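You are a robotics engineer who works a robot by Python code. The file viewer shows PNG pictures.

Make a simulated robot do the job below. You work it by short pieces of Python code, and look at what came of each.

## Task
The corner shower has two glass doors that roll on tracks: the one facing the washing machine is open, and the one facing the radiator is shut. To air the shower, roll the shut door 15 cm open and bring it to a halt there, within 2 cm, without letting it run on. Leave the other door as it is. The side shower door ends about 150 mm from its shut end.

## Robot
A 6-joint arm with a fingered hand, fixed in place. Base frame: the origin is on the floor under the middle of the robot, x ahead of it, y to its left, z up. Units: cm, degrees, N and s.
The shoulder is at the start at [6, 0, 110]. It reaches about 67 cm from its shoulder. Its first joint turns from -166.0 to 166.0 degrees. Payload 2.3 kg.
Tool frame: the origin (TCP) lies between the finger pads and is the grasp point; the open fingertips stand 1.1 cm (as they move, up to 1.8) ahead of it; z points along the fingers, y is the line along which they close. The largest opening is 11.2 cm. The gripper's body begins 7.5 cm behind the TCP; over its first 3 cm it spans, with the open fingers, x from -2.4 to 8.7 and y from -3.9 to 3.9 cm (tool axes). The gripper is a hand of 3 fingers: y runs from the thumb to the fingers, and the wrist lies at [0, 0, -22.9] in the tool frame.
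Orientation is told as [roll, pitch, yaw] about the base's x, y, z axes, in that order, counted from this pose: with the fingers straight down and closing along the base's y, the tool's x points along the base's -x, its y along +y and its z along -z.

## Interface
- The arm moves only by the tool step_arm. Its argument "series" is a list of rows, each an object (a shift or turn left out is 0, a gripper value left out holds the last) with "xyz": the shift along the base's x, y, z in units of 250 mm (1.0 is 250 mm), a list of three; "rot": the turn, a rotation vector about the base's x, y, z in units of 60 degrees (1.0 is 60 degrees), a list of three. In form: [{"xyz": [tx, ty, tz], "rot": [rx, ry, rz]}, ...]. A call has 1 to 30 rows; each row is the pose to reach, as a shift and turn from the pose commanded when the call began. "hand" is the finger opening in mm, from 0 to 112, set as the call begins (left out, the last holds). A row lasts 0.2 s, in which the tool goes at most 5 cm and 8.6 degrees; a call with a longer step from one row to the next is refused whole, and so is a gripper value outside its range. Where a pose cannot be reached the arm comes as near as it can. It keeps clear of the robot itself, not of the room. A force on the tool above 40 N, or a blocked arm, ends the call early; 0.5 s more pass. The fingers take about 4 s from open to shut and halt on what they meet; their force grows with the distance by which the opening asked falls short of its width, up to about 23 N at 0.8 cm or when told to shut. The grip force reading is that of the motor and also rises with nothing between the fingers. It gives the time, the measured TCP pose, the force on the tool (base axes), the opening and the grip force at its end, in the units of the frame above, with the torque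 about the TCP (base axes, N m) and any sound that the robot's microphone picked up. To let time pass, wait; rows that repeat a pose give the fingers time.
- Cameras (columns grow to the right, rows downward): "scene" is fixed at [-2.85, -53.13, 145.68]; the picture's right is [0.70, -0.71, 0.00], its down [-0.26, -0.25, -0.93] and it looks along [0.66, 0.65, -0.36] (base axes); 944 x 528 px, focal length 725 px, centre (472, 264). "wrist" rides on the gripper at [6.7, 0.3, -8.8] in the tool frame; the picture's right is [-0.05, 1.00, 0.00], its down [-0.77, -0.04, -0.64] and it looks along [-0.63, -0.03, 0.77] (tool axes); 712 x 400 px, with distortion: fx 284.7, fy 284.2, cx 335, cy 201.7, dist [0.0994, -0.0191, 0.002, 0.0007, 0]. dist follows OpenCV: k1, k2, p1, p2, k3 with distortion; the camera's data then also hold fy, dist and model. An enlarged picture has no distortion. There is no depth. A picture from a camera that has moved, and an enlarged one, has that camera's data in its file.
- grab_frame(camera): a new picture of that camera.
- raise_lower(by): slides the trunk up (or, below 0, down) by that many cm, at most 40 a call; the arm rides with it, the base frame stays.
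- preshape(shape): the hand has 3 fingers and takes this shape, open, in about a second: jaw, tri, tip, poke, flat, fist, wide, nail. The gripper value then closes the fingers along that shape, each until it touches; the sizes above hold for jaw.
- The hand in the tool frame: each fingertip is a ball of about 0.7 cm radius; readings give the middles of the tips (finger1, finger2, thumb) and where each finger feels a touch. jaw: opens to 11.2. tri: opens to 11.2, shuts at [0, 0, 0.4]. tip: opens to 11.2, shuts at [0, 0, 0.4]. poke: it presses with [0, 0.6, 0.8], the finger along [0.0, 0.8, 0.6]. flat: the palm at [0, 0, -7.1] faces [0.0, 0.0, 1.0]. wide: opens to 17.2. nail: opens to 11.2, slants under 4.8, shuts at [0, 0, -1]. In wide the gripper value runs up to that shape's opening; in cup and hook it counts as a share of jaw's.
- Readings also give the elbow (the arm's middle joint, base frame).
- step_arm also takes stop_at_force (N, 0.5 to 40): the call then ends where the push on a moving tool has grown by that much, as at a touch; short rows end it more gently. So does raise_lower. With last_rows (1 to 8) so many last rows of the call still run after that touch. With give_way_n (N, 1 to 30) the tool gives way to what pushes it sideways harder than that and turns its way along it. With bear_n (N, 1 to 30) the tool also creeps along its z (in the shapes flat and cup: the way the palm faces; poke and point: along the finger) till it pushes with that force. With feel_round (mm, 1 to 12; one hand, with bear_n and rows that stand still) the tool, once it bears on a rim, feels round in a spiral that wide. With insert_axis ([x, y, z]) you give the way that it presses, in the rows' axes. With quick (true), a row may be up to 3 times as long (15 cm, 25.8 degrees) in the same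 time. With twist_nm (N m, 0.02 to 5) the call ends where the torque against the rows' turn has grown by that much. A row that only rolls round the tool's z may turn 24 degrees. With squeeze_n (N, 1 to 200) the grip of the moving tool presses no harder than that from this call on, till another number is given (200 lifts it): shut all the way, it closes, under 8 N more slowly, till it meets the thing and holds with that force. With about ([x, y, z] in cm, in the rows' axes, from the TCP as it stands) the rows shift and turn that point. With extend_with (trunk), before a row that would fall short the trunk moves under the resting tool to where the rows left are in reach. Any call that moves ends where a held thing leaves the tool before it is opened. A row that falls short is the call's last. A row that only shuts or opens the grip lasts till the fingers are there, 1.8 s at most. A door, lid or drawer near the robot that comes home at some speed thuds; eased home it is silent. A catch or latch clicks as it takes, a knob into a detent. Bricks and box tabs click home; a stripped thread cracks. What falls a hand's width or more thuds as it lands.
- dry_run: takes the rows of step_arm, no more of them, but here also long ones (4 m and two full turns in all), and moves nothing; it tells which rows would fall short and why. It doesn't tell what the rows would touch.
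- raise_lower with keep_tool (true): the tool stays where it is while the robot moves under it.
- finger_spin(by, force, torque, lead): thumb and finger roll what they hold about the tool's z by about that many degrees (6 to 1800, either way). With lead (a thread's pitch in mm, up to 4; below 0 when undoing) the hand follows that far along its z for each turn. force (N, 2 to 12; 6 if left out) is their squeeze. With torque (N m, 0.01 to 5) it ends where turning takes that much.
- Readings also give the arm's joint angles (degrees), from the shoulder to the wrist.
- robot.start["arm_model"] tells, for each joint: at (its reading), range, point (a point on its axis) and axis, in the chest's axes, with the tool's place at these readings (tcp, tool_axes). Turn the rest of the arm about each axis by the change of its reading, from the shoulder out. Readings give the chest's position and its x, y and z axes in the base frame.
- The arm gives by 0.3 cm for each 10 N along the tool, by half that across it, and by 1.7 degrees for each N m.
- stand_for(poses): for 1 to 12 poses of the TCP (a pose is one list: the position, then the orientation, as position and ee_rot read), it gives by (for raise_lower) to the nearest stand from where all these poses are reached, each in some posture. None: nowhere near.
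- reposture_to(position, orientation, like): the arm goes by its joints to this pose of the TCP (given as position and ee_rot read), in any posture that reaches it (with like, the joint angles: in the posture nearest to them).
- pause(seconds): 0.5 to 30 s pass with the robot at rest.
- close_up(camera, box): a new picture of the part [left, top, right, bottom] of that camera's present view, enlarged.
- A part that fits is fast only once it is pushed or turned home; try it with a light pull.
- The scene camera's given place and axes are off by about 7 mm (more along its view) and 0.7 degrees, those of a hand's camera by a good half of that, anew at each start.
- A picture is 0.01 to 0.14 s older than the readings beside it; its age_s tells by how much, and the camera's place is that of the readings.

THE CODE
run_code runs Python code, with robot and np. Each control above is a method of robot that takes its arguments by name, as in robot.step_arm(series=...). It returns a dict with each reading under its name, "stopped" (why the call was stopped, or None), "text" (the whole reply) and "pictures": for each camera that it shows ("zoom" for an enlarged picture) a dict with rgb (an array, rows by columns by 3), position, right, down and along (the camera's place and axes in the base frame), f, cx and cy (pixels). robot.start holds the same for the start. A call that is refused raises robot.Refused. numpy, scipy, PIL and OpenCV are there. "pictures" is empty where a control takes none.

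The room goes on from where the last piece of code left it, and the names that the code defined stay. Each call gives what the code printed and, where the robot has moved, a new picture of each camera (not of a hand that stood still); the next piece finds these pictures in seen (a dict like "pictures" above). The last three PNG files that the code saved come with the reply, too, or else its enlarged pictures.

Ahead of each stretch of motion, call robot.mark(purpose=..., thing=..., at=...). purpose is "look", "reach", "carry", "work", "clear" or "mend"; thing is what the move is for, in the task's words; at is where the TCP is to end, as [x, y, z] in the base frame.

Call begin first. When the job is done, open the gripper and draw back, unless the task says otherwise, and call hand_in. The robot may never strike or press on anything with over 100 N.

Request:
begin()

```text
The code runs in /workdir/runs/start0.
time_s: 0.0
position: [31.75, -4.98, 120.01]
ee_rot: [0.0, -0.1, -0.1]
wrist_force: [0.2, -0.3, -0.3]
moment: [0.0, -0.02, -0.02]
grip_width: 11.2
grip_force: 0.0
shape: jaw
fingertips: [[1.0, 6.16, 0.54], [-0.99, 6.25, 0.51], [-0.03, -6.32, 0.34]]
joint angles: [11.4, 13.1, 0.0, 53.4, -61.7, 149.9, -163.0]
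elbow: [13.79, -1.4, 131.71]
trunk travel left (down, up): [-45.5, 13.5]
chest position: [-0.03, 0.12, 110.04]
chest axes: [[1.0, -0.0004, 0.0006], [0.0004, 1.0, -0.001], [-0.0006, 0.001, 1.0]]
at 0 s; pictures: scene, wrist
```

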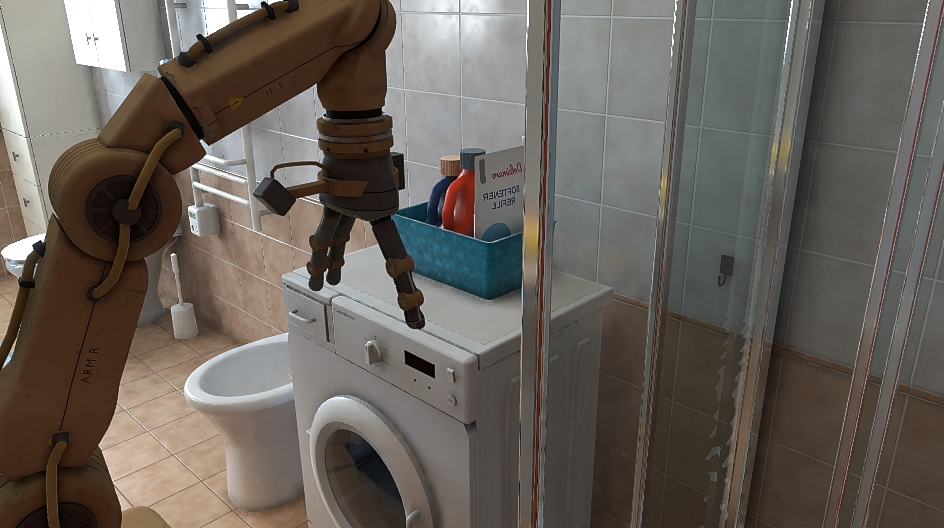

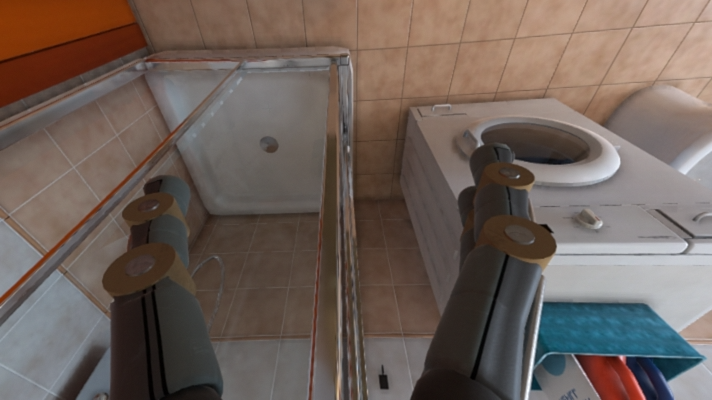

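```python
s=robot.start
print(s.keys())
for k,v in s.items():
    if k not in('pictures',): print(k,v)
for c,p in s['pictures'].items():
    print(c,{k:v for k,v in p.items() if k!='rgb'})
from PIL import Image
for c in ['scene','wrist']:
    im=Image.fromarray(s['pictures'][c]['rgb']); im.resize((im.width*2,im.height*2),Image.LANCZOS).save(c+'0.png')
```

```text
dict_keys(['stopped', 'text', 'time_s', 'position', 'ee_rot', 'wrist_force', 'moment', 'grip_width', 'grip_force', 'shape', 'fingertips', 'joint angles', 'elbow', 'trunk travel left (down, up)', 'chest position', 'chest axes', 'pictures', 'arm_model'])
stopped None
text time_s: 0.0
position: [31.75, -4.98, 120.01]
ee_rot: [0.0, -0.1, -0.1]
wrist_force: [0.2, -0.3, -0.3]
moment: [0.0, -0.02, -0.02]
grip_width: 11.2
grip_force: 0.0
shape: jaw
fingertips: [[1.0, 6.16, 0.54], [-0.99, 6.25, 0.51], [-0.03, -6.32, 0.34]]
joint angles: [11.4, 13.1, 0.0, 53.4, -61.7, 149.9, -163.0]
elbow: [13.79, -1.4, 131.71]
trunk travel left (down, up): [-45.5, 13.5]
chest position: [-0.03, 0.12, 110.04]
chest axes: [[1.0, -0.0004, 0.0006], [0.0004, 1.0, -0.001], [-0.0006, 0.001, 1.0]]
time_s 0.0
position [31.75, -4.98, 120.01]
ee_rot [0.0, -0.1, -0.1]
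wrist_force [0.2, -0.3, -0.3]
moment [0.0, -0.02, -0.02]
grip_width 11.2
grip_force 0.0
shape jaw
fingertips [[1.0, 6.16, 0.54], [-0.99, 6.25, 0.51], [-0.03, -6.32, 0.34]]
joint angles [11.4, 13.1, 0.0, 53.4, -61.7, 149.9, -163.0]
elbow [13.79, -1.4, 131.71]
trunk travel left (down, up) [-45.5, 13.5]
chest position [-0.03, 0.12, 110.04]
chest axes [[1.0, -0.0004, 0.0006], [0.0004, 1.0, -0.001], [-0.0006, 0.001, 1.0]]
arm_model {'at': [11.39, 13.14, 0.0, 53.35, -61.66, 149.87, -163.02], 'range': [[-164.0, 164.0], [-84.0, 118.0], [0.0, 0.0], [2.0, 147.0], [-164.0, 164.0], [-164.0, 164.0], [-172.0, 172.0]], 'point': [[6.06, -0.09, -14.12], [6.07, -0.11, 0.01], [7.6, -0.42, 6.69], [14.04, -1.73, 21.6], [18.94, -2.73, 27.04], [31.86, -5.33, 32.76], [31.86, -5.32, 25.76]], 'axis': [[-0.0006, 0.001, -1.0], [0.1975, 0.9803, 0.0008], [0.0, 0.0, 0.0], [0.1975, 0.9803, 0.0008], [0.8991, -0.1815, 0.3982], [0.8286, 0.2528, -0.4996], [0.0002, 0.0016, -1.0]], 'slides': [False, False, False, False, False, False, False], 'tcp': [31.86, -5.29, 9.89], 'tool_axes': [[-1.0, 0.0011, -0.0002], [0.0011, 1.0, 0.0016], [0.0002, 0.0016, -1.0]]}
scene {'position': array([ -2.85, -53.13, 145.68]), 'right': array([ 0.7028, -0.7114,  0.    ]), 'down': array([-0.2581, -0.2549, -0.9319]), 'along': array([ 0.6629,  0.6549, -0.3628]), 'f': 725.3, 'cx': 472.0, 'cy': 264.0, 'age_s': 0.089}
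wrist {'position': array([ 24.99,  -4.69, 128.75]), 'right': array([ 4.940e-02,  9.987e-01, -7.000e-04]), 'down': array([ 0.7694, -0.0376,  0.6377]), 'along': array([ 0.6368, -0.0321, -0.7703]), 'f': 284.7, 'cx': 335.0, 'cy': 201.7, 'fy': 284.2, 'dist': array([ 0.0994, -0.0191,  0.002 ,  0.0007,  0.    ]), 'model': 'radial', 'age_s': 0.103}
at 0 s; pictures: scene0.png, wrist0.png
```

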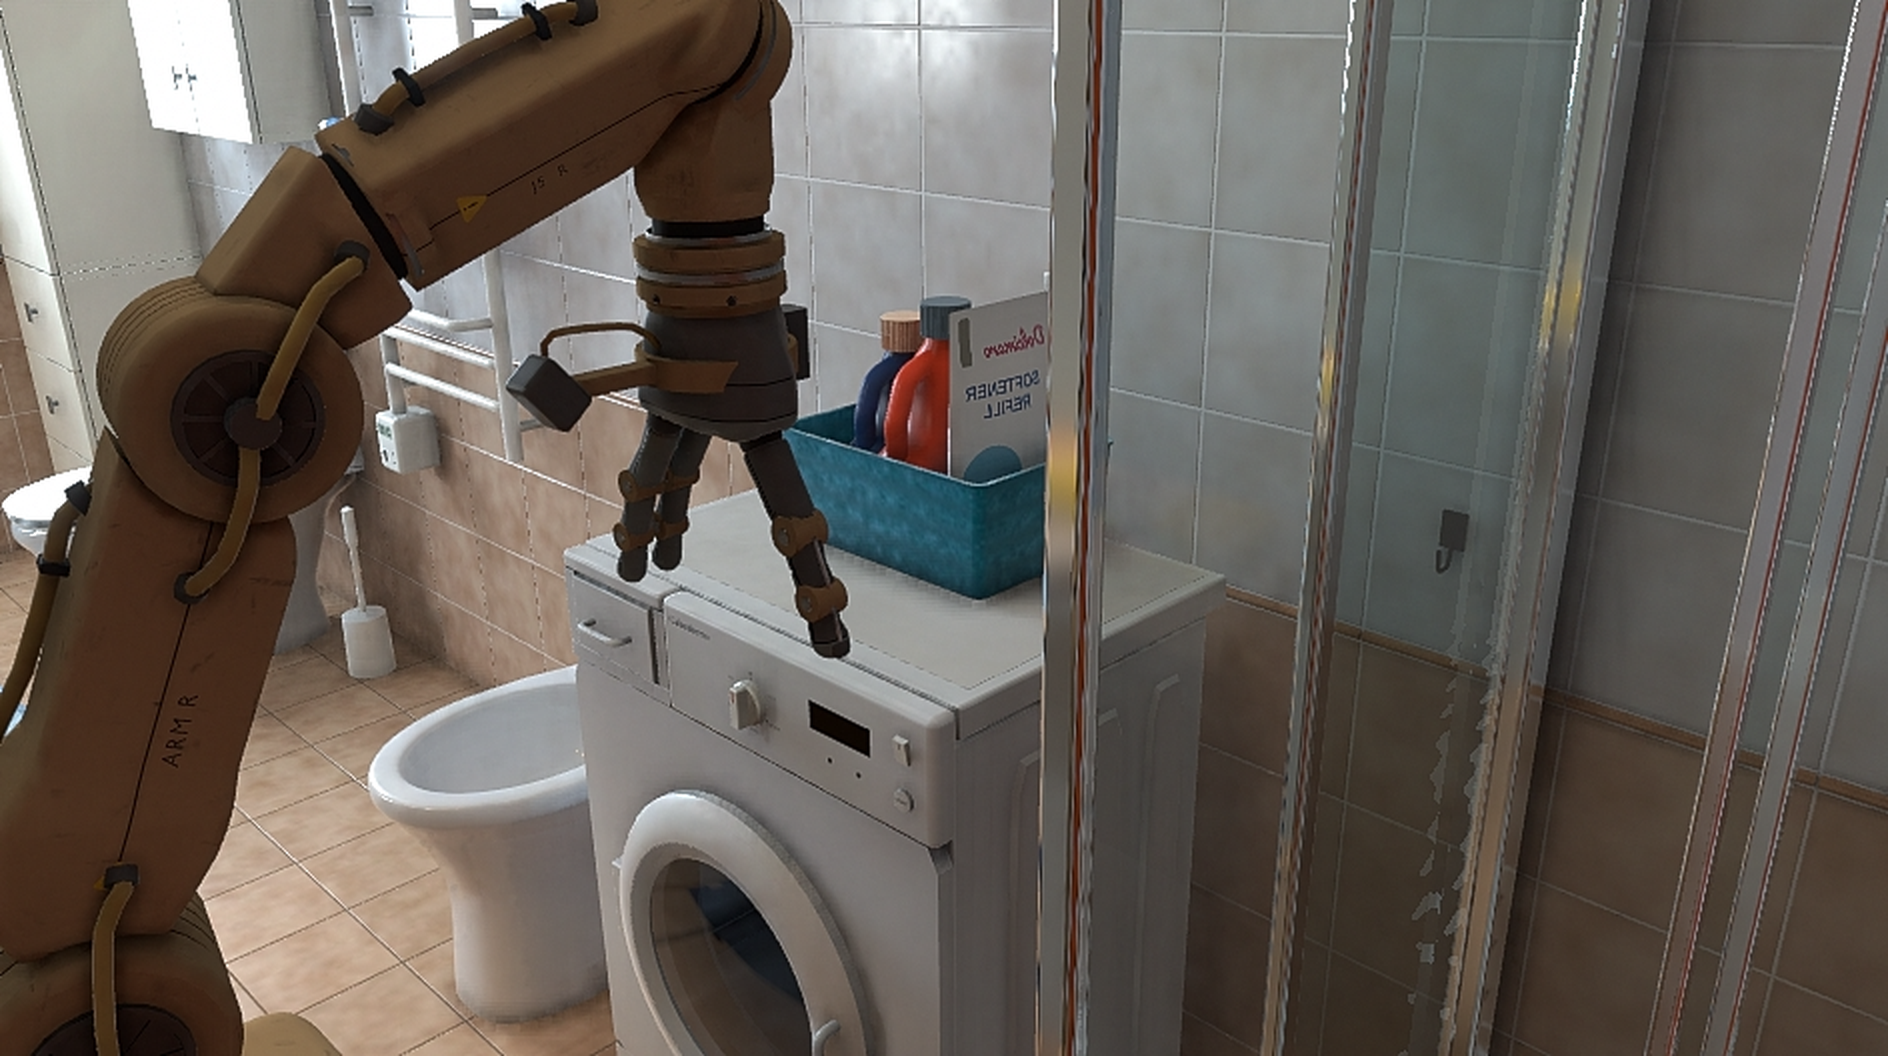

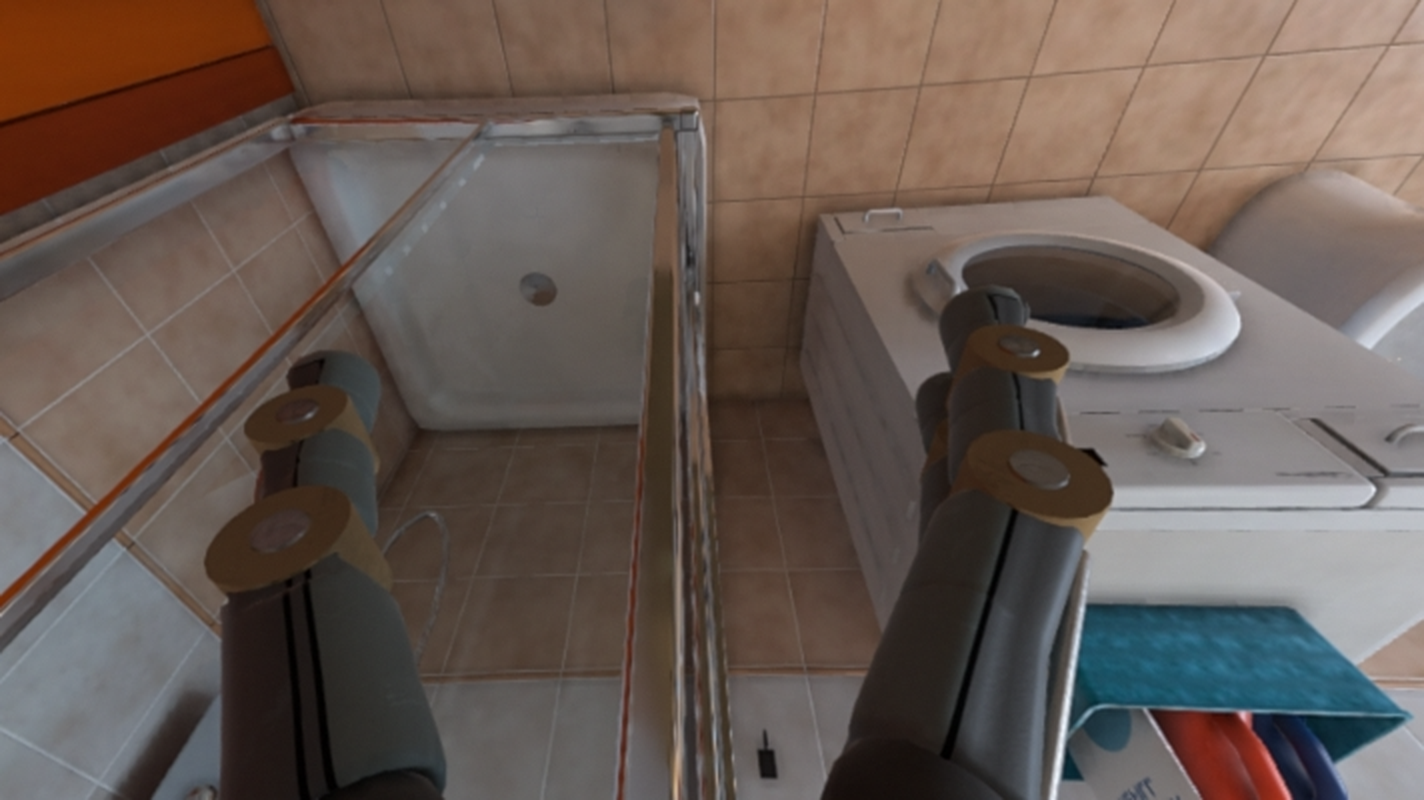

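```python
def cu(cam,box,name):
    r=robot.close_up(camera=cam,box=box); p=r['pictures']['zoom']; Image.fromarray(p['rgb']).save(name); print({k:v for k,v in p.items() if k!='rgb'},p['rgb'].shape); return p
z1=cu('scene',[440,0,760,270],'z1.png')
z2=cu('scene',[440,258,760,528],'z2.png')
z3=cu('wrist',[200,20,440,220],'z3.png')
```

```text
{'position': array([ -2.85, -53.13, 145.68]), 'right': array([ 0.7028, -0.7114,  0.    ]), 'down': array([-0.2581, -0.2549, -0.9319]), 'along': array([ 0.6629,  0.6549, -0.3628]), 'f': 1418.4, 'cx': 221.7, 'cy': 516.3, 'age_s': 0.089} (528, 944, 3)
{'position': array([ -2.85, -53.13, 145.68]), 'right': array([ 0.7028, -0.7114,  0.    ]), 'down': array([-0.2581, -0.2549, -0.9319]), 'along': array([ 0.6629,  0.6549, -0.3628]), 'f': 1418.4, 'cx': 221.7, 'cy': 11.7, 'age_s': 0.089} (528, 944, 3)
{'position': array([ 24.99,  -4.69, 128.75]), 'right': array([ 4.940e-02,  9.987e-01, -7.000e-04]), 'down': array([ 0.7694, -0.0376,  0.6377]), 'along': array([ 0.6368, -0.0321, -0.7703]), 'f': 581.5, 'cx': 385.3, 'cy': 360.2, 'age_s': 0.103} (398, 712, 3)
at 0 s; pictures: z1.png, z2.png, z3.png
```

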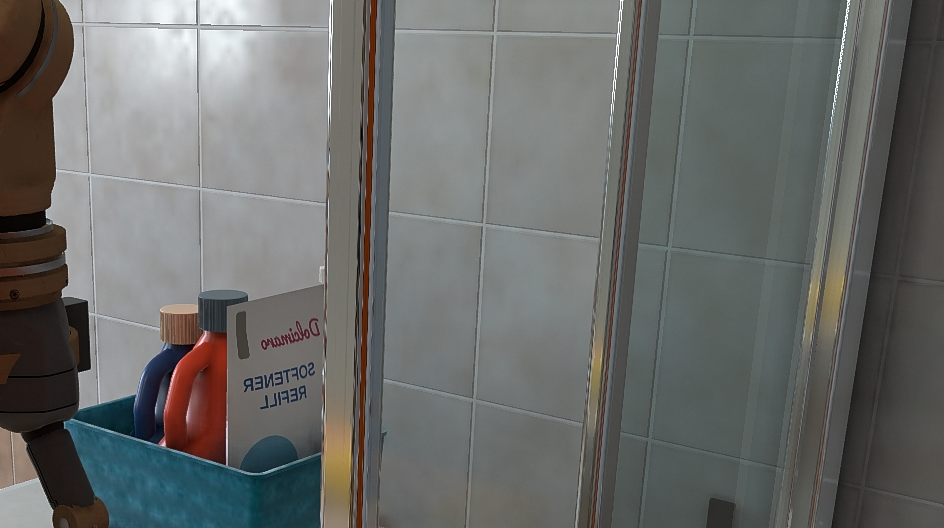

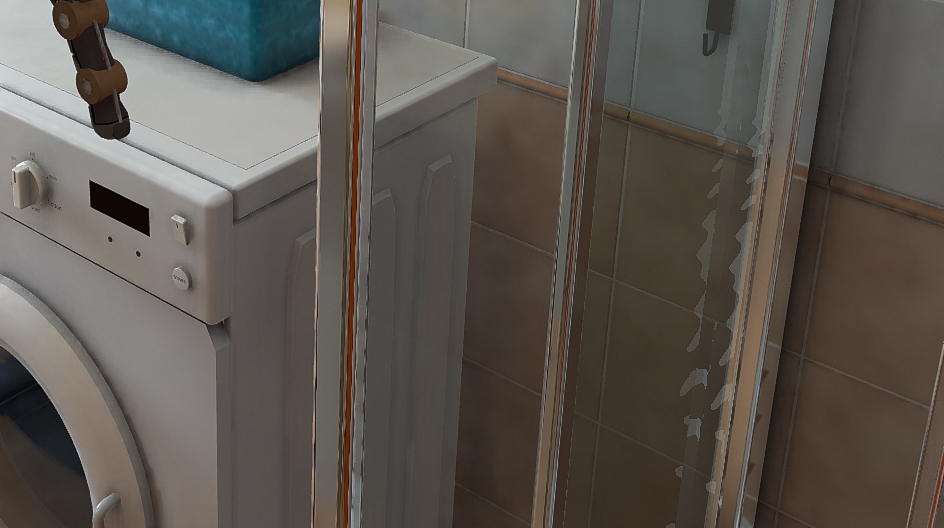

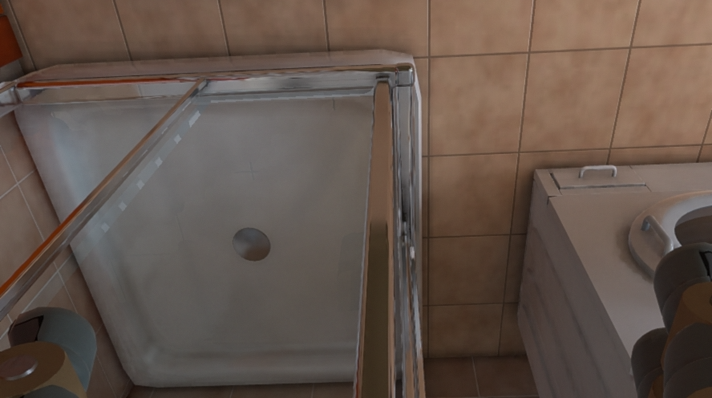

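```python
z1=cu('scene',[480,180,600,268],'z1.png')
z2=cu('wrist',[290,40,380,110],'z2.png')
z3=cu('wrist',[270,300,400,400],'z3.png')
```

```text
{'position': array([ -2.85, -53.13, 145.68]), 'right': array([ 0.7028, -0.7114,  0.    ]), 'down': array([-0.2581, -0.2549, -0.9319]), 'along': array([ 0.6629,  0.6549, -0.3628]), 'f': 4352.0, 'cx': 64.0, 'cy': 504.0, 'age_s': 0.089} (528, 944, 3)
{'position': array([ 24.99,  -4.69, 128.75]), 'right': array([ 4.940e-02,  9.987e-01, -7.000e-04]), 'down': array([ 0.7694, -0.0376,  0.6377]), 'along': array([ 0.6368, -0.0321, -0.7703]), 'f': 1688.4, 'cx': 356.1, 'cy': 936.7, 'age_s': 0.103} (398, 712, 3)
{'position': array([ 24.99,  -4.69, 128.75]), 'right': array([ 4.940e-02,  9.987e-01, -7.000e-04]), 'down': array([ 0.7694, -0.0376,  0.6377]), 'along': array([ 0.6368, -0.0321, -0.7703]), 'f': 1211.0, 'cx': 356.1, 'cy': -411.2, 'age_s': 0.103} (398, 712, 3)
at 0 s; pictures: z1.png, z2.png, z3.png
```

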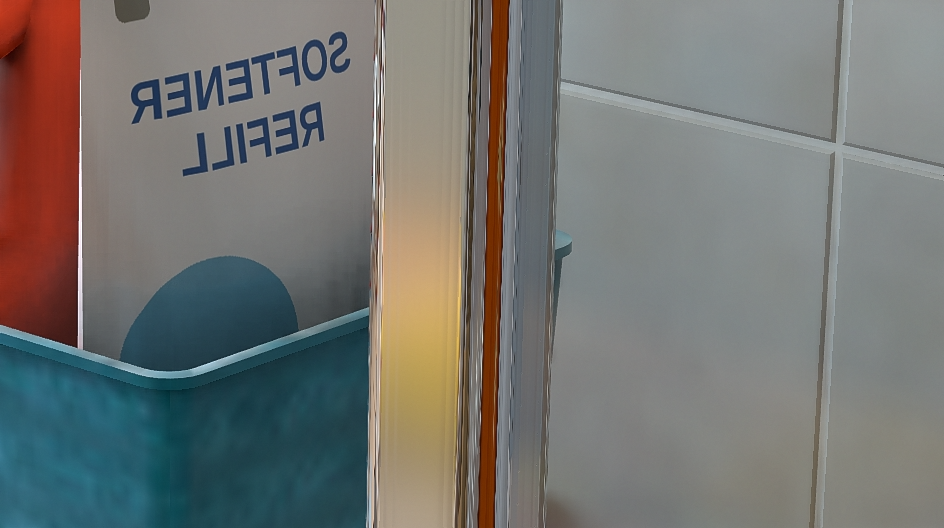

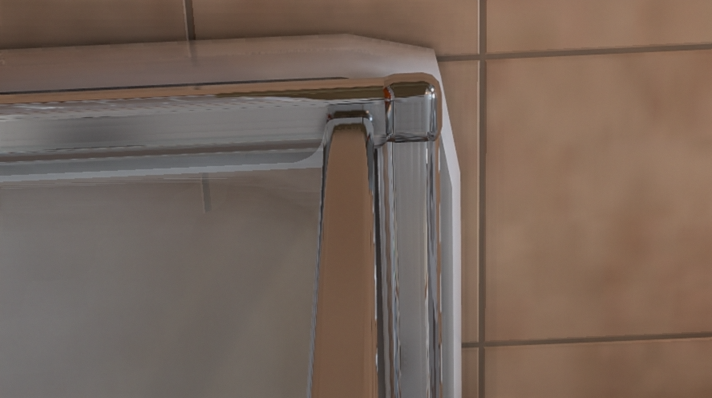

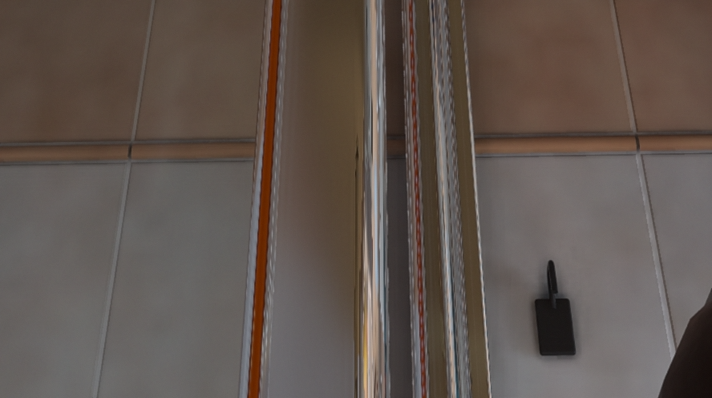

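```python
import cv2
def ray(p,u,v):
    if 'dist' in p and p.get('dist') is not None:
        K=np.array([[p['f'],0,p['cx']],[0,p.get('fy',p['f']),p['cy']],[0,0,1]])
        x,y=cv2.undistortPointsIter(np.array([[[u,v]]],float),K,np.array(p['dist']),None,None,(3,100,1e-9))[0,0]
    else: x=(u-p['cx'])/p['f']; y=(v-p['cy'])/p['f']
    d=np.array(p['along'])+x*np.array(p['right'])+y*np.array(p['down'])
    return np.array(p['position']),d/np.linalg.norm(d)
def proj(p,P):
    d=np.array(P,float)-p['position']; x=d@p['right']/(d@p['along']); y=d@p['down']/(d@p['along'])
    if 'dist' in p:
        k1,k2,p1,p2,k3=p['dist']; r=x*x+y*y; g=1+k1*r+k2*r*r+k3*r**3
        x,y=x*g+2*p1*x*y+p2*(r+2*x*x), y*g+p1*(r+2*y*y)+2*p2*x*y
    return np.array([p['cx']+p['f']*x,p['cy']+p.get('fy',p['f'])*y])
def az(p,u,v):
    o,d=ray(p,u,v); return np.degrees(np.arctan2(d[1],d[0]))
def onpl(p,u,v,ax,val):
    o,d=ray(p,u,v); return o+d*(val-o[ax])/d[ax]
def x2(p1,a1,p2,a2):
    d1=np.array([np.cos(np.radians(a1)),np.sin(np.radians(a1))]);d2=np.array([np.cos(np.radians(a2)),np.sin(np.radians(a2))])
    t=np.linalg.solve(np.c_[d1,-d2],p2['position'][:2]-p1['position'][:2]); return p1['position'][:2]+t[0]*d1
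S=s['pictures']['scene'];W=s['pictures']['wrist']
print('scene stile',[round(az(z1,u,264),2) for u in (371,384,462,484,502,515,555)])
print('wrist stile',[round(az(z3,u,200),2) for u in (251,259,268,276,356,365,387,408,480)])
print('wrist stile bottom',[round(az(z2,u,390),2) for u in (308,313,376,383)])
print('left',x2(S,az(z1,371,264),W,az(z3,387,200)))
print('mid',x2(S,az(z1,484,264),W,az(z3,255,200)))
print('right',x2(S,az(z1,555,264),W,az(z3,251,200)))
print('scene other',[round(az(S,u,264),2) for u in (656,676,748,790,884,905,912,930)])
print('wrist other',[round(az(W,u,v),2) for u,v in ((0,297),(0,322),(100,205),(110,222),(0,123),(0,148))])
for z in (0,10,15,20):
    print(z,[onpl(W,u,v,2,z).round(1) for u,v in ((345,57),(333,64),(242,64),(146,60),(146,66),(210,214),(358,198))])
```

```text
scene stile [np.float64(40.41), np.float64(40.23), np.float64(39.16), np.float64(38.86), np.float64(38.62), np.float64(38.44), np.float64(37.89)]
wrist stile [np.float64(-7.69), np.float64(-7.32), np.float64(-6.91), np.float64(-6.54), np.float64(-2.86), np.float64(-2.44), np.float64(-1.43), np.float64(-0.46), np.float64(2.84)]
wrist stile bottom [np.float64(-7.14), np.float64(-6.7), np.float64(-1.2), np.float64(-0.59)]
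left [53.21321631 -5.39377924]
mid [52.72954839 -8.34296775]
right [54.30797458 -8.64618397]
scene other [np.float64(29.42), np.float64(27.86), np.float64(22.44), np.float64(19.45), np.float64(13.29), np.float64(12.01), np.float64(11.59), np.float64(10.53)]
wrist other [np.float64(-53.83), np.float64(-51.85), np.float64(-53.41), np.float64(-50.39), np.float64(-70.65), np.float64(-67.92)]
0 [array([55.1, -2.2,  0. ]), array([57.4, -7.2,  0. ]), array([ 56. , -44.6,   0. ]), array([ 53.8, -82.1,   0. ]), array([ 56. , -83.2,   0. ]), array([137.2, -85.2,   0. ]), array([129.3,   3.4,   0. ])]
10 [array([52.8, -2.4, 10. ]), array([54.9, -7. , 10. ]), array([ 53.6, -41.5,  10. ]), array([ 51.6, -76.1,  10. ]), array([ 53.5, -77.1,  10. ]), array([128.5, -79. ,  10. ]), array([121.2,   2.8,  10. ])]
15 [array([51.6, -2.5, 15. ]), array([53.6, -6.9, 15. ]), array([ 52.4, -39.9,  15. ]), array([ 50.4, -73.1,  15. ]), array([ 52.3, -74. ,  15. ]), array([124.2, -75.8,  15. ]), array([117.1,   2.5,  15. ])]
20 [array([50.4, -2.6, 20. ]), array([52.4, -6.8, 20. ]), array([ 51.2, -38.4,  20. ]), array([ 49.3, -70.1,  20. ]), array([ 51.1, -71. ,  20. ]), array([119.8, -72.7,  20. ]), array([113.1,   2.2,  20. ])]
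at 0 s; pictures: none, as the robot has not moved
```

```python
from scipy.spatial.transform import Rotation as Ro
R0=np.diag([-1.,1,-1])
def Rof(e): return Ro.from_euler('xyz',e,degrees=True)
psi=60
Rg=Ro.from_euler('z',-psi,degrees=True)*Ro.from_euler('y',-90,degrees=True)
T=Rg.as_matrix()@R0; print(T.round(2))
zt=T[:,2]; yt=T[:,1]
p0=np.array(s['position']); Rs=Rof(s['ee_rot'])
C=np.array([53.7,-6.9,118.])
pre=C-8*zt
rv=(Rg*Rs.inv()).as_rotvec(degrees=True); print(pre,rv,np.linalg.norm(rv))
def row(d,r=(0,0,0)): return {'xyz':(np.array(d)/25).tolist(),'rot':(np.array(r)/60).tolist()}
def ease(n): 
    t=np.arange(1,n+1)/n; return t*t*(3-2*t)
rows=[row((pre-p0)*a,rv*a) for a in ease(20)]
r=robot.dry_run(series=rows+[row(C+0.6*zt-p0,rv),row(C+0.6*zt-p0+[0,-7.5,0],rv),row(C+0.6*zt-p0+[0,-15,0],rv),row(C-9*zt-p0+[0,-15,0],rv)])
print(r['text'])
```

```text
[[-0.    0.87  0.5 ]
 [ 0.    0.5  -0.87]
 [-1.    0.   -0.  ]]
[4.97000000e+01 2.82032303e-02 1.18000000e+02] [-46.73746371 -80.78876341 -46.6777867 ] 104.35530929525136
every row is in reach
fingertips at the last pose, as now bent (base frame): [[54.9, -11.6, 116.9], [54.9, -11.6, 118.9], [44.0, -17.8, 117.9]]
at 0 s; pictures: scene, wrist
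```

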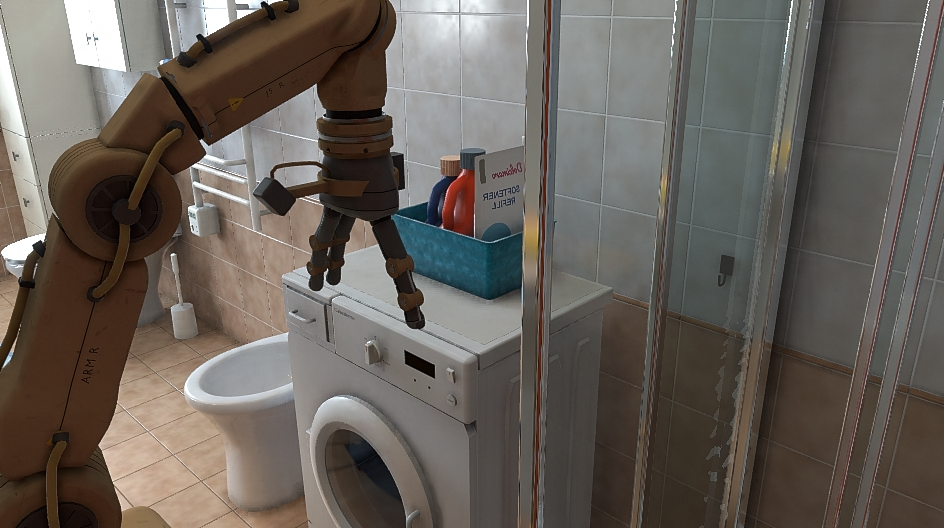

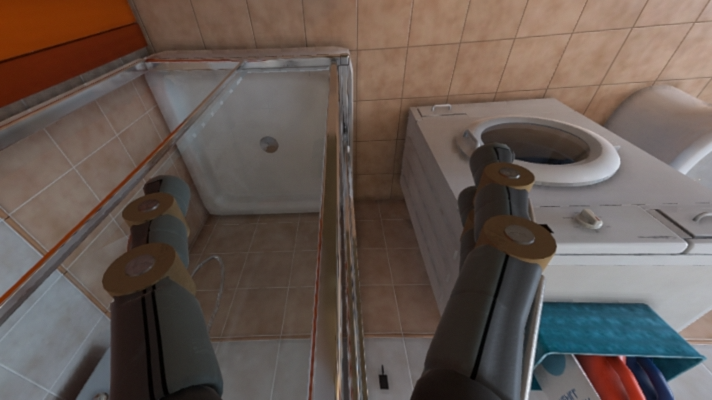

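```python
zS0=z1; zW0=z3
ref_low=robot.close_up(camera='scene',box=[480,400,720,528])['pictures']['zoom']
ref_top=robot.close_up(camera='scene',box=[490,0,730,128])['pictures']['zoom']
robot.mark(purpose='reach',thing='shut shower door (leading stile)',at=pre.tolist())
r=robot.step_arm(series=rows,hand=70)
print(r['text'])
```

```text
time_s: 5.0
position: [49.83, -0.05, 118.07]
ee_rot: [-98.2, -89.9, 38.1]
wrist_force: [-0.2, -0.2, 0.1]
moment: [-0.05, -0.01, 0.01]
grip_width: 6.91
grip_force: 0.0
shape: jaw
fingertips: [[1.01, 4.15, 0.4], [-0.94, 4.09, 0.41], [0.04, -4.11, 0.25]]
joint angles: [-31.0, 42.3, 0.0, 74.7, -125.4, 110.9, -9.0]
elbow: [20.99, 9.25, 124.9]
joints allow a turn about the tool's z of: [180.0, -160.0]
trunk travel left (down, up): [-45.5, 13.5]
chest position: [0.08, 0.17, 109.94]
chest axes: [[1.0, 0.0, 0.0003], [0.0, 1.0, -0.0016], [-0.0003, 0.0016, 1.0]]
at 5 s; pictures: scene, wrist, 010_zoom.png, 011_zoom.png
```

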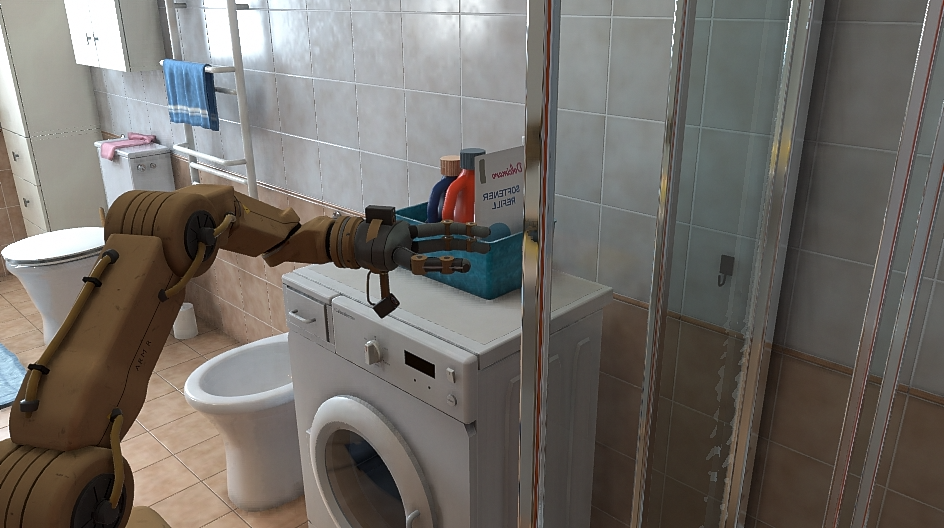

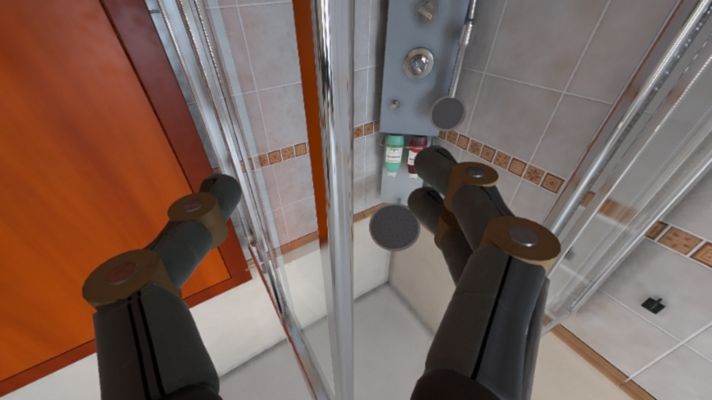

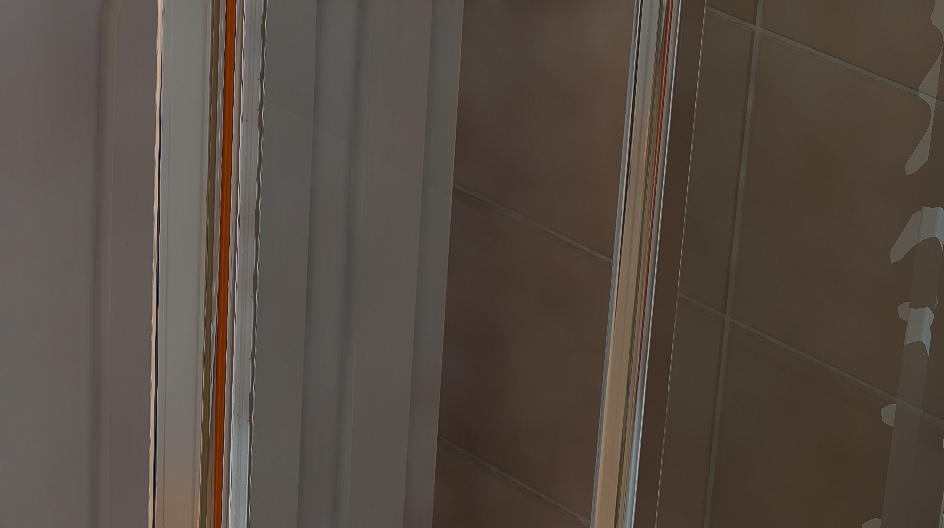

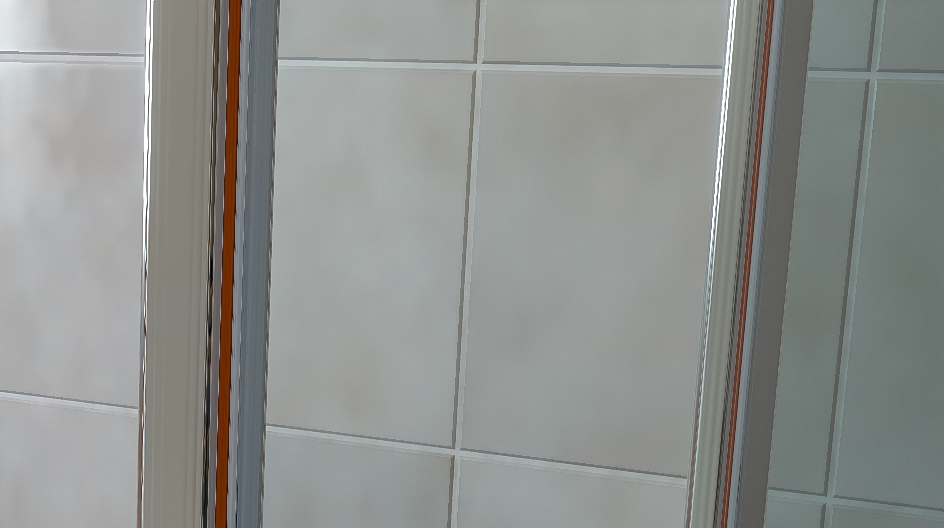

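```python
W1=seen['wrist']; S1=seen['scene']
zW1=cu('wrist',[250,0,420,110],'z1.png')
zS1=cu('scene',[400,190,580,300],'z2.png')
Image.fromarray(W1['rgb']).resize((1424,800),Image.LANCZOS).save('z3.png')
r1=r
Tm=Rof(r['ee_rot']).as_matrix()@R0
for t in r['fingertips']:
    P=np.array(r['position'])+Tm@np.array(t); print(P.round(2),proj(zS1,P).round(1),proj(W1,P).round(1))
```

```text
{'position': array([ 45.66,   7.61, 111.21]), 'right': array([0.8669, 0.4965, 0.0437]), 'down': array([-0.3452,  0.5347,  0.7714]), 'along': array([ 0.3597, -0.6838,  0.6349]), 'f': 1086.5, 'cx': 356.2, 'cy': 742.7, 'age_s': 0.082} (398, 712, 3)
{'position': array([ -2.85, -53.13, 145.68]), 'right': array([ 0.7028, -0.7114,  0.    ]), 'down': array([-0.2581, -0.2549, -0.9319]), 'along': array([ 0.6629,  0.6549, -0.3628]), 'f': 3481.6, 'cx': 385.6, 'cy': 355.2, 'age_s': 0.102} (528, 944, 3)
[ 53.63   1.67 117.05] [415.  277.5] [449.7 163.3]
[ 53.58   1.63 119.  ] [415.  201.4] [437.9 203.8]
[ 46.39  -2.32 118.04] [314.9 359.7] [234.  194.4]
at 5 s; pictures: z1.png, z2.png, z3.png
```

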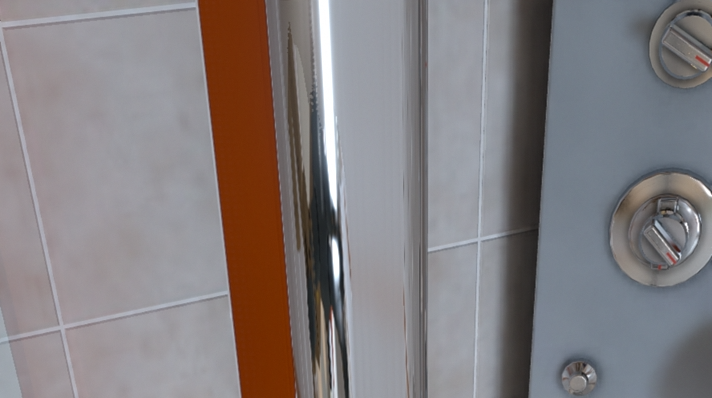

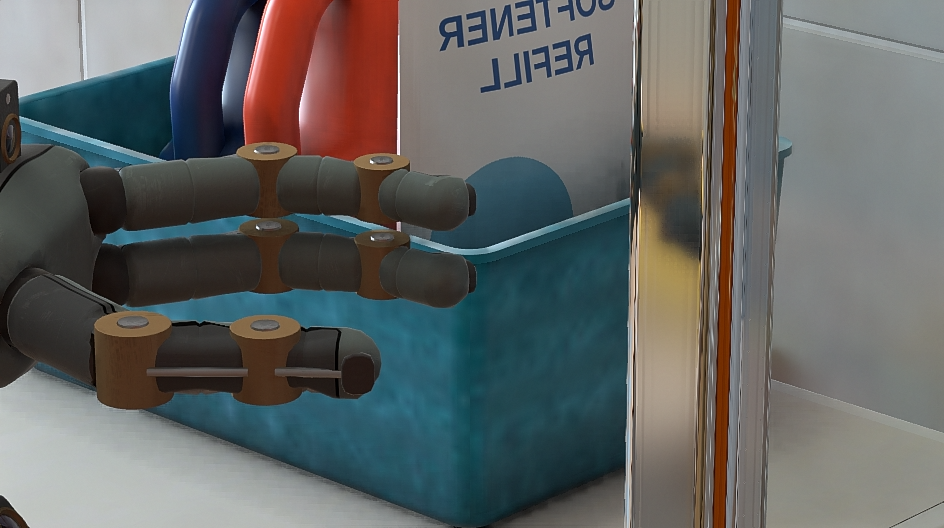

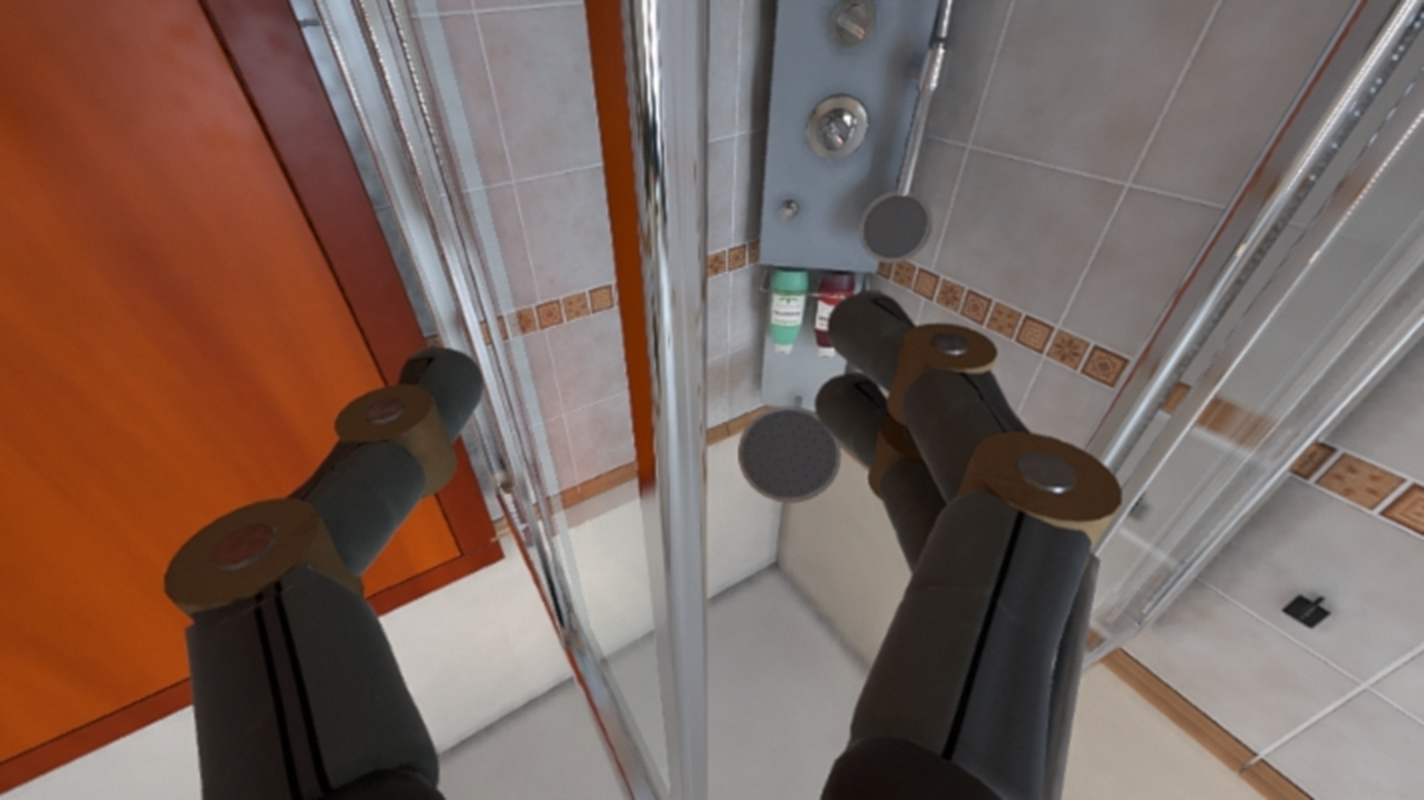

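```python
from scipy.optimize import least_squares
def shift(p,d):
    q=dict(p); q['position']=np.array(p['position'])+d*np.array(p['right']); return q
def sil(o,cx,cy,w,t,rr=0.4):
    A=[]
    for sx in(-1,1):
        for sy in(-1,1):
            c=np.array([cx+sx*(t/2-rr),cy+sy*(w/2-rr)])-o[:2]; a=np.degrees(np.arctan2(c[1],c[0])); e=np.degrees(np.arcsin(rr/np.linalg.norm(c))); A+= [a-e,a+e]
    return np.array([min(A),max(A)])
for dw,ds in((0,0),(0.45,-0.72),(0.35,-0.72)):
    obs=[(shift(zS0,ds),[az(zS0,555,264),az(zS0,371,264)],1),(shift(zW0,dw),[az(zW0,251,200),az(zW0,387,200)],1),(shift(zW1,dw),[az(zW1,218,200),az(zW1,428,200)],1)]
    def f(x): return np.concatenate([np.radians(sil(p['position'],*x)-a)*np.linalg.norm(p['position'][:2]-x[:2])*w for p,a,w in obs])
    o=least_squares(f,[53.7,-6.9,3,2]); print(o.x.round(2),o.fun.round(2))
# direction of the track: top rail in the wrist picture, bottom rail in the first one
print([onpl(W1,u,v,2,195).round(1) for u,v in((252,252),(283,325),(316,398))])
print([onpl(z2,u,v,2,13).round(1) for u,v in((0,93),(340,78))], [onpl(W,u,v,2,13).round(1) for u,v in((150,59),(240,57),(330,54))])
```

```text
[53.44 -7.1   2.99  1.99] [ 0.12  0.18 -0.15 -0.19  0.15  0.09]
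[53.42 -6.43  3.03  1.93] [-0.05 -0.03  0.05  0.04 -0.03 -0.03]
[53.34 -6.51  3.02  1.94] [-0.06 -0.04  0.06  0.05 -0.04 -0.04]
[array([ 51.1, -73.6, 195. ]), array([ 50.8, -40.3, 195. ]), array([ 51.2, -18.9, 195. ])]
[array([ 50.7, -28.5,  13. ]), array([50.9, -7.1, 13. ])] [array([ 50.6, -72.7,  13. ]), array([ 50.6, -40.6,  13. ]), array([50.8, -7.9, 13. ])]
at 5 s; pictures: none, as the robot has not moved
```

```python
C=np.array([53.4,-6.45,118.07])
g=C+0.5*zt
d=g-np.array(r['position'])
robot.mark(purpose='reach',thing='shut shower door (leading stile)',at=g.tolist())
r=robot.step_arm(series=[row(d*a) for a in ease(7)])
print(r['text'])
if r['stopped'] is None and np.linalg.norm(r['wrist_force'])<3:
    r=robot.step_arm(series=[row((0,0,0))],hand=0,squeeze_n=16)
    print(r['text'])
    zS2=cu('scene',[450,200,630,310],'z2.png')
```

```text
time_s: 6.9
position: [53.66, -6.88, 117.86]
ee_rot: [-95.9, -89.9, 35.8]
wrist_force: [0.8, -1.3, -0.6]
moment: [0.0, 0.0, 0.0]
grip_width: 6.91
grip_force: 0.0
shape: jaw
fingertips: [[1.03, 4.15, 0.53], [-0.94, 4.09, 0.41], [0.04, -4.11, 0.25]]
joint angles: [-19.3, 44.1, 0.0, 71.9, -123.9, 96.5, -3.0]
elbow: [23.18, 6.0, 124.41]
joints allow a turn about the tool's z of: [170.0, -170.0]
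trunk travel left (down, up): [-45.5, 13.5]
chest position: [0.09, 0.15, 109.94]
chest axes: [[1.0, 0.0, 0.0001], [0.0, 1.0, -0.0014], [-0.0001, 0.0014, 1.0]]
time_s: 9.9
position: [53.69, -7.21, 117.88]
ee_rot: [-87.1, -89.9, 27.0]
wrist_force: [1.4, -2.6, 0.2]
mean force: [-0.17, -0.44, 0.21]
moment: [-0.03, 0.03, 0.02]
grip_width: 1.99
grip_force: 16.2
shape: jaw
fingertips: [[0.97, 1.08, 0.46], [-0.9, 1.18, 0.38], [0.0, -2.06, 0.29]]
touch: [[1.06, 0.87, 0.22], [-1.04, 0.94, 0.21], [-0.06, -1.54, 0.11]]
joint angles: [-19.2, 44.0, 0.0, 71.9, -123.9, 96.3, -2.9]
elbow: [23.12, 5.91, 124.47]
joints allow a turn about the tool's z of: [170.0, -170.0]
trunk travel left (down, up): [-45.5, 13.5]
chest position: [-0.18, 0.06, 110.04]
chest axes: [[1.0, -0.0002, -0.0002], [0.0002, 1.0, -0.0007], [0.0002, 0.0007, 1.0]]
{'position': array([ -2.85, -53.13, 145.68]), 'right': array([ 0.7028, -0.7114,  0.    ]), 'down': array([-0.2581, -0.2549, -0.9319]), 'along': array([ 0.6629,  0.6549, -0.3628]), 'f': 3481.6, 'cx': 145.6, 'cy': 307.2, 'age_s': 0.091} (528, 944, 3)
at 10 s; pictures: scene, wrist, z2.png
```

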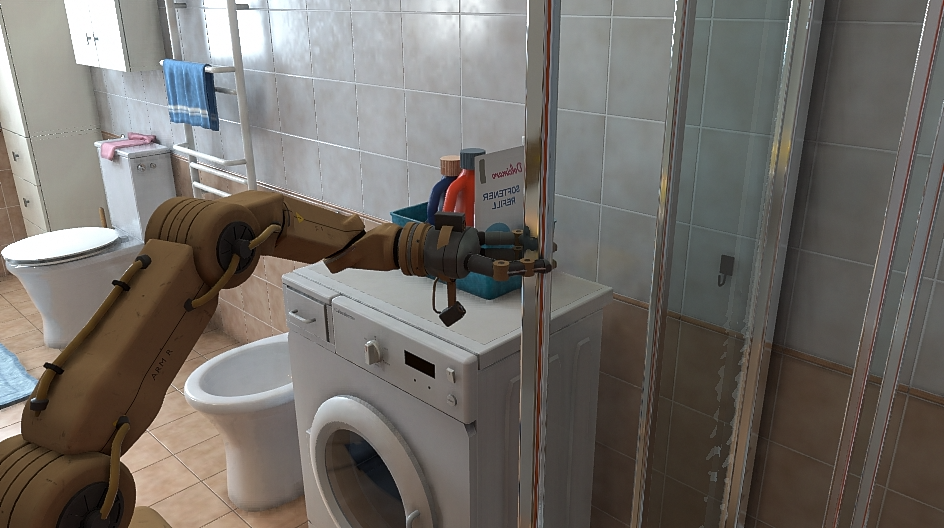

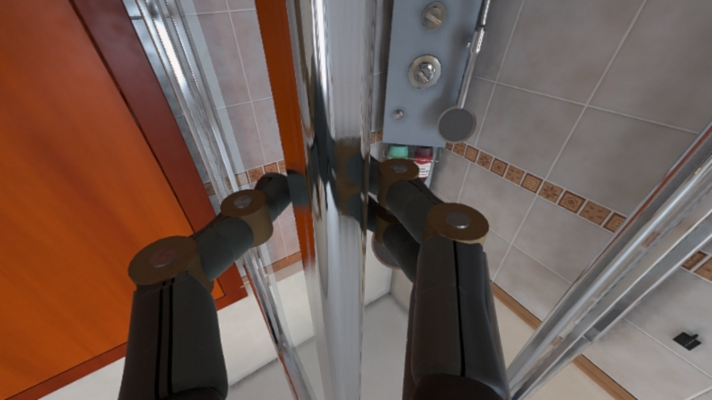

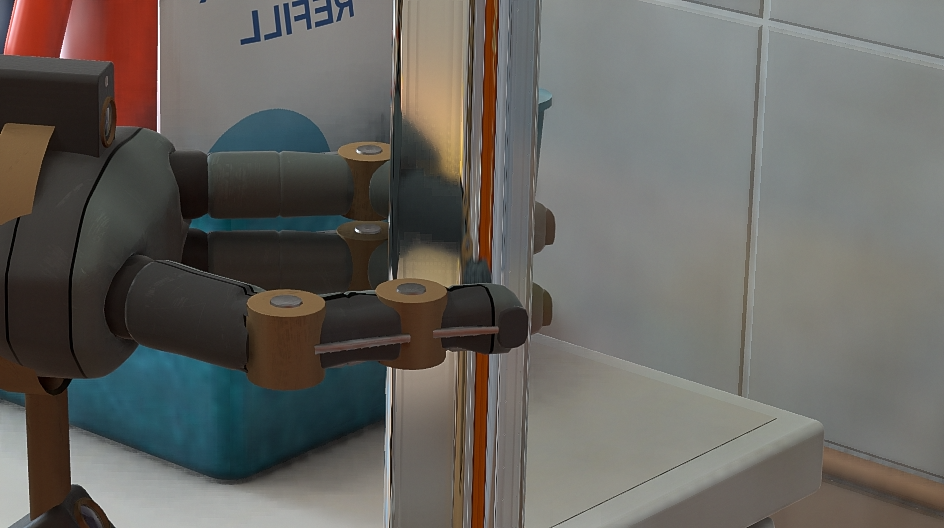

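```python
pg=np.array(r['position']); rg=r
d=np.array([0,-15.,0])
robot.mark(purpose='work',thing='shut shower door',at=(g+d).tolist())
r=robot.step_arm(series=[row(d*a) for a in ease(24)]+[row(d)]*2,stop_at_force=28)
print(r['text'])
zS3=cu('scene',[590,230,770,340],'z2.png')
```

```text
time_s: 17.2
position: [53.85, -21.88, 117.81]
ee_rot: [-96.7, -89.7, 36.0]
wrist_force: [4.8, 4.9, 1.2]
mean force: [4.18, 4.56, 0.52]
moment: [-0.02, -0.06, -0.41]
grip_width: 1.61
grip_force: 15.6
shape: jaw
fingertips: [[1.01, 0.66, 0.2], [-1.06, 0.75, 0.2], [0.03, -1.28, 0.07]]
touch: [[0.95, 1.26, -0.68], [-0.94, 1.24, -0.73], [0.0, -0.72, 0.19]]
joint angles: [3.4, 38.9, 0.0, 81.2, -128.2, 73.1, 14.2]
elbow: [22.69, -0.87, 126.0]
joints allow a turn about the tool's z of: [150.0, -180.0]
trunk travel left (down, up): [-45.5, 13.5]
chest position: [0.11, 0.21, 110.01]
chest axes: [[1.0, 0.0, -0.0009], [0.0, 1.0, -0.0023], [0.0009, 0.0023, 1.0]]
{'position': array([ -2.85, -53.13, 145.68]), 'right': array([ 0.7028, -0.7114,  0.    ]), 'down': array([-0.2581, -0.2549, -0.9319]), 'along': array([ 0.6629,  0.6549, -0.3628]), 'f': 3481.6, 'cx': -526.4, 'cy': 163.2, 'age_s': 0.081} (528, 944, 3)
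at 17 s; pictures: scene, wrist, z2.png
```

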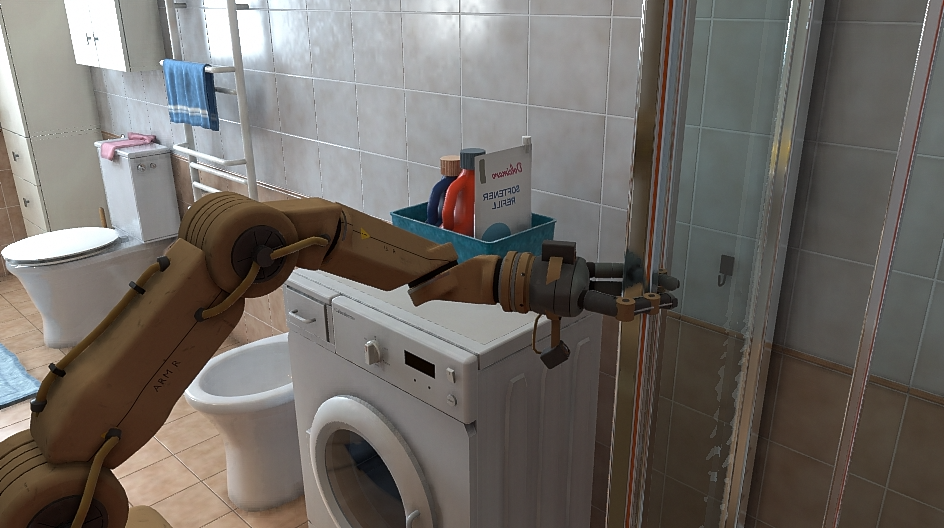

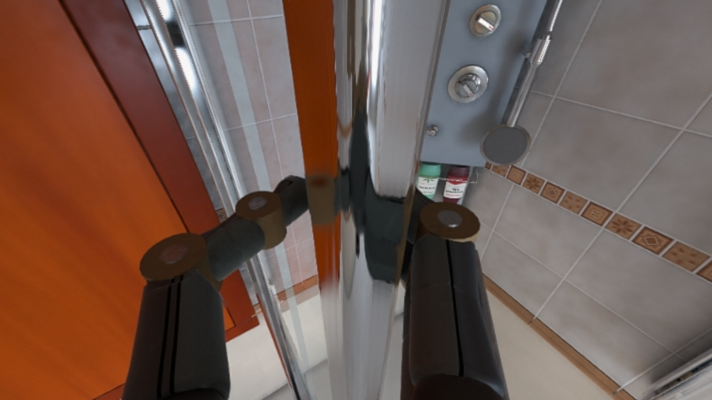

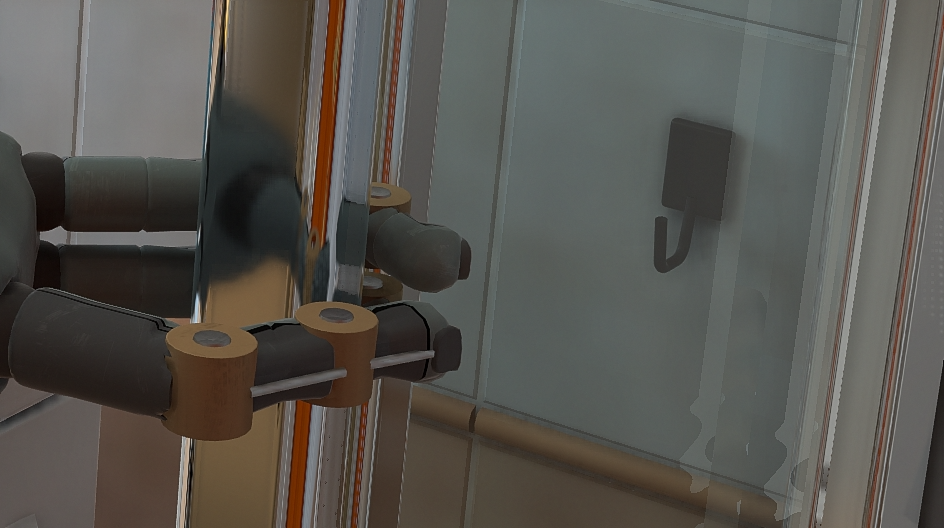

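```python
from scipy.optimize import brentq
def ydoor(p,uL,uR,v,ds=-0.72,da=0):
    q=shift(p,ds)
    yl=brentq(lambda y: sil(q['position'],53.4,y,3.0,1.95)[1]-az(p,uL,v)-da,-45,5)
    yr=brentq(lambda y: sil(q['position'],53.4,y,3.0,1.95)[0]-az(p,uR,v)-da,-45,5)
    return np.array([yl,yr])
for ds,da in((-0.72,0),(0,0.58)):
    a=ydoor(zS0,371,555,264,ds,da); b=ydoor(zS3,207,377,100,ds,da); print(a.round(2),b.round(2),(a-b).round(2))
```

```text
[-6.41 -6.39] [-19.08 -19.02] [12.68 12.63]
[-6.37 -6.36] [-19.13 -19.06] [12.75 12.69]
at 17 s; pictures: none, as the robot has not moved
```

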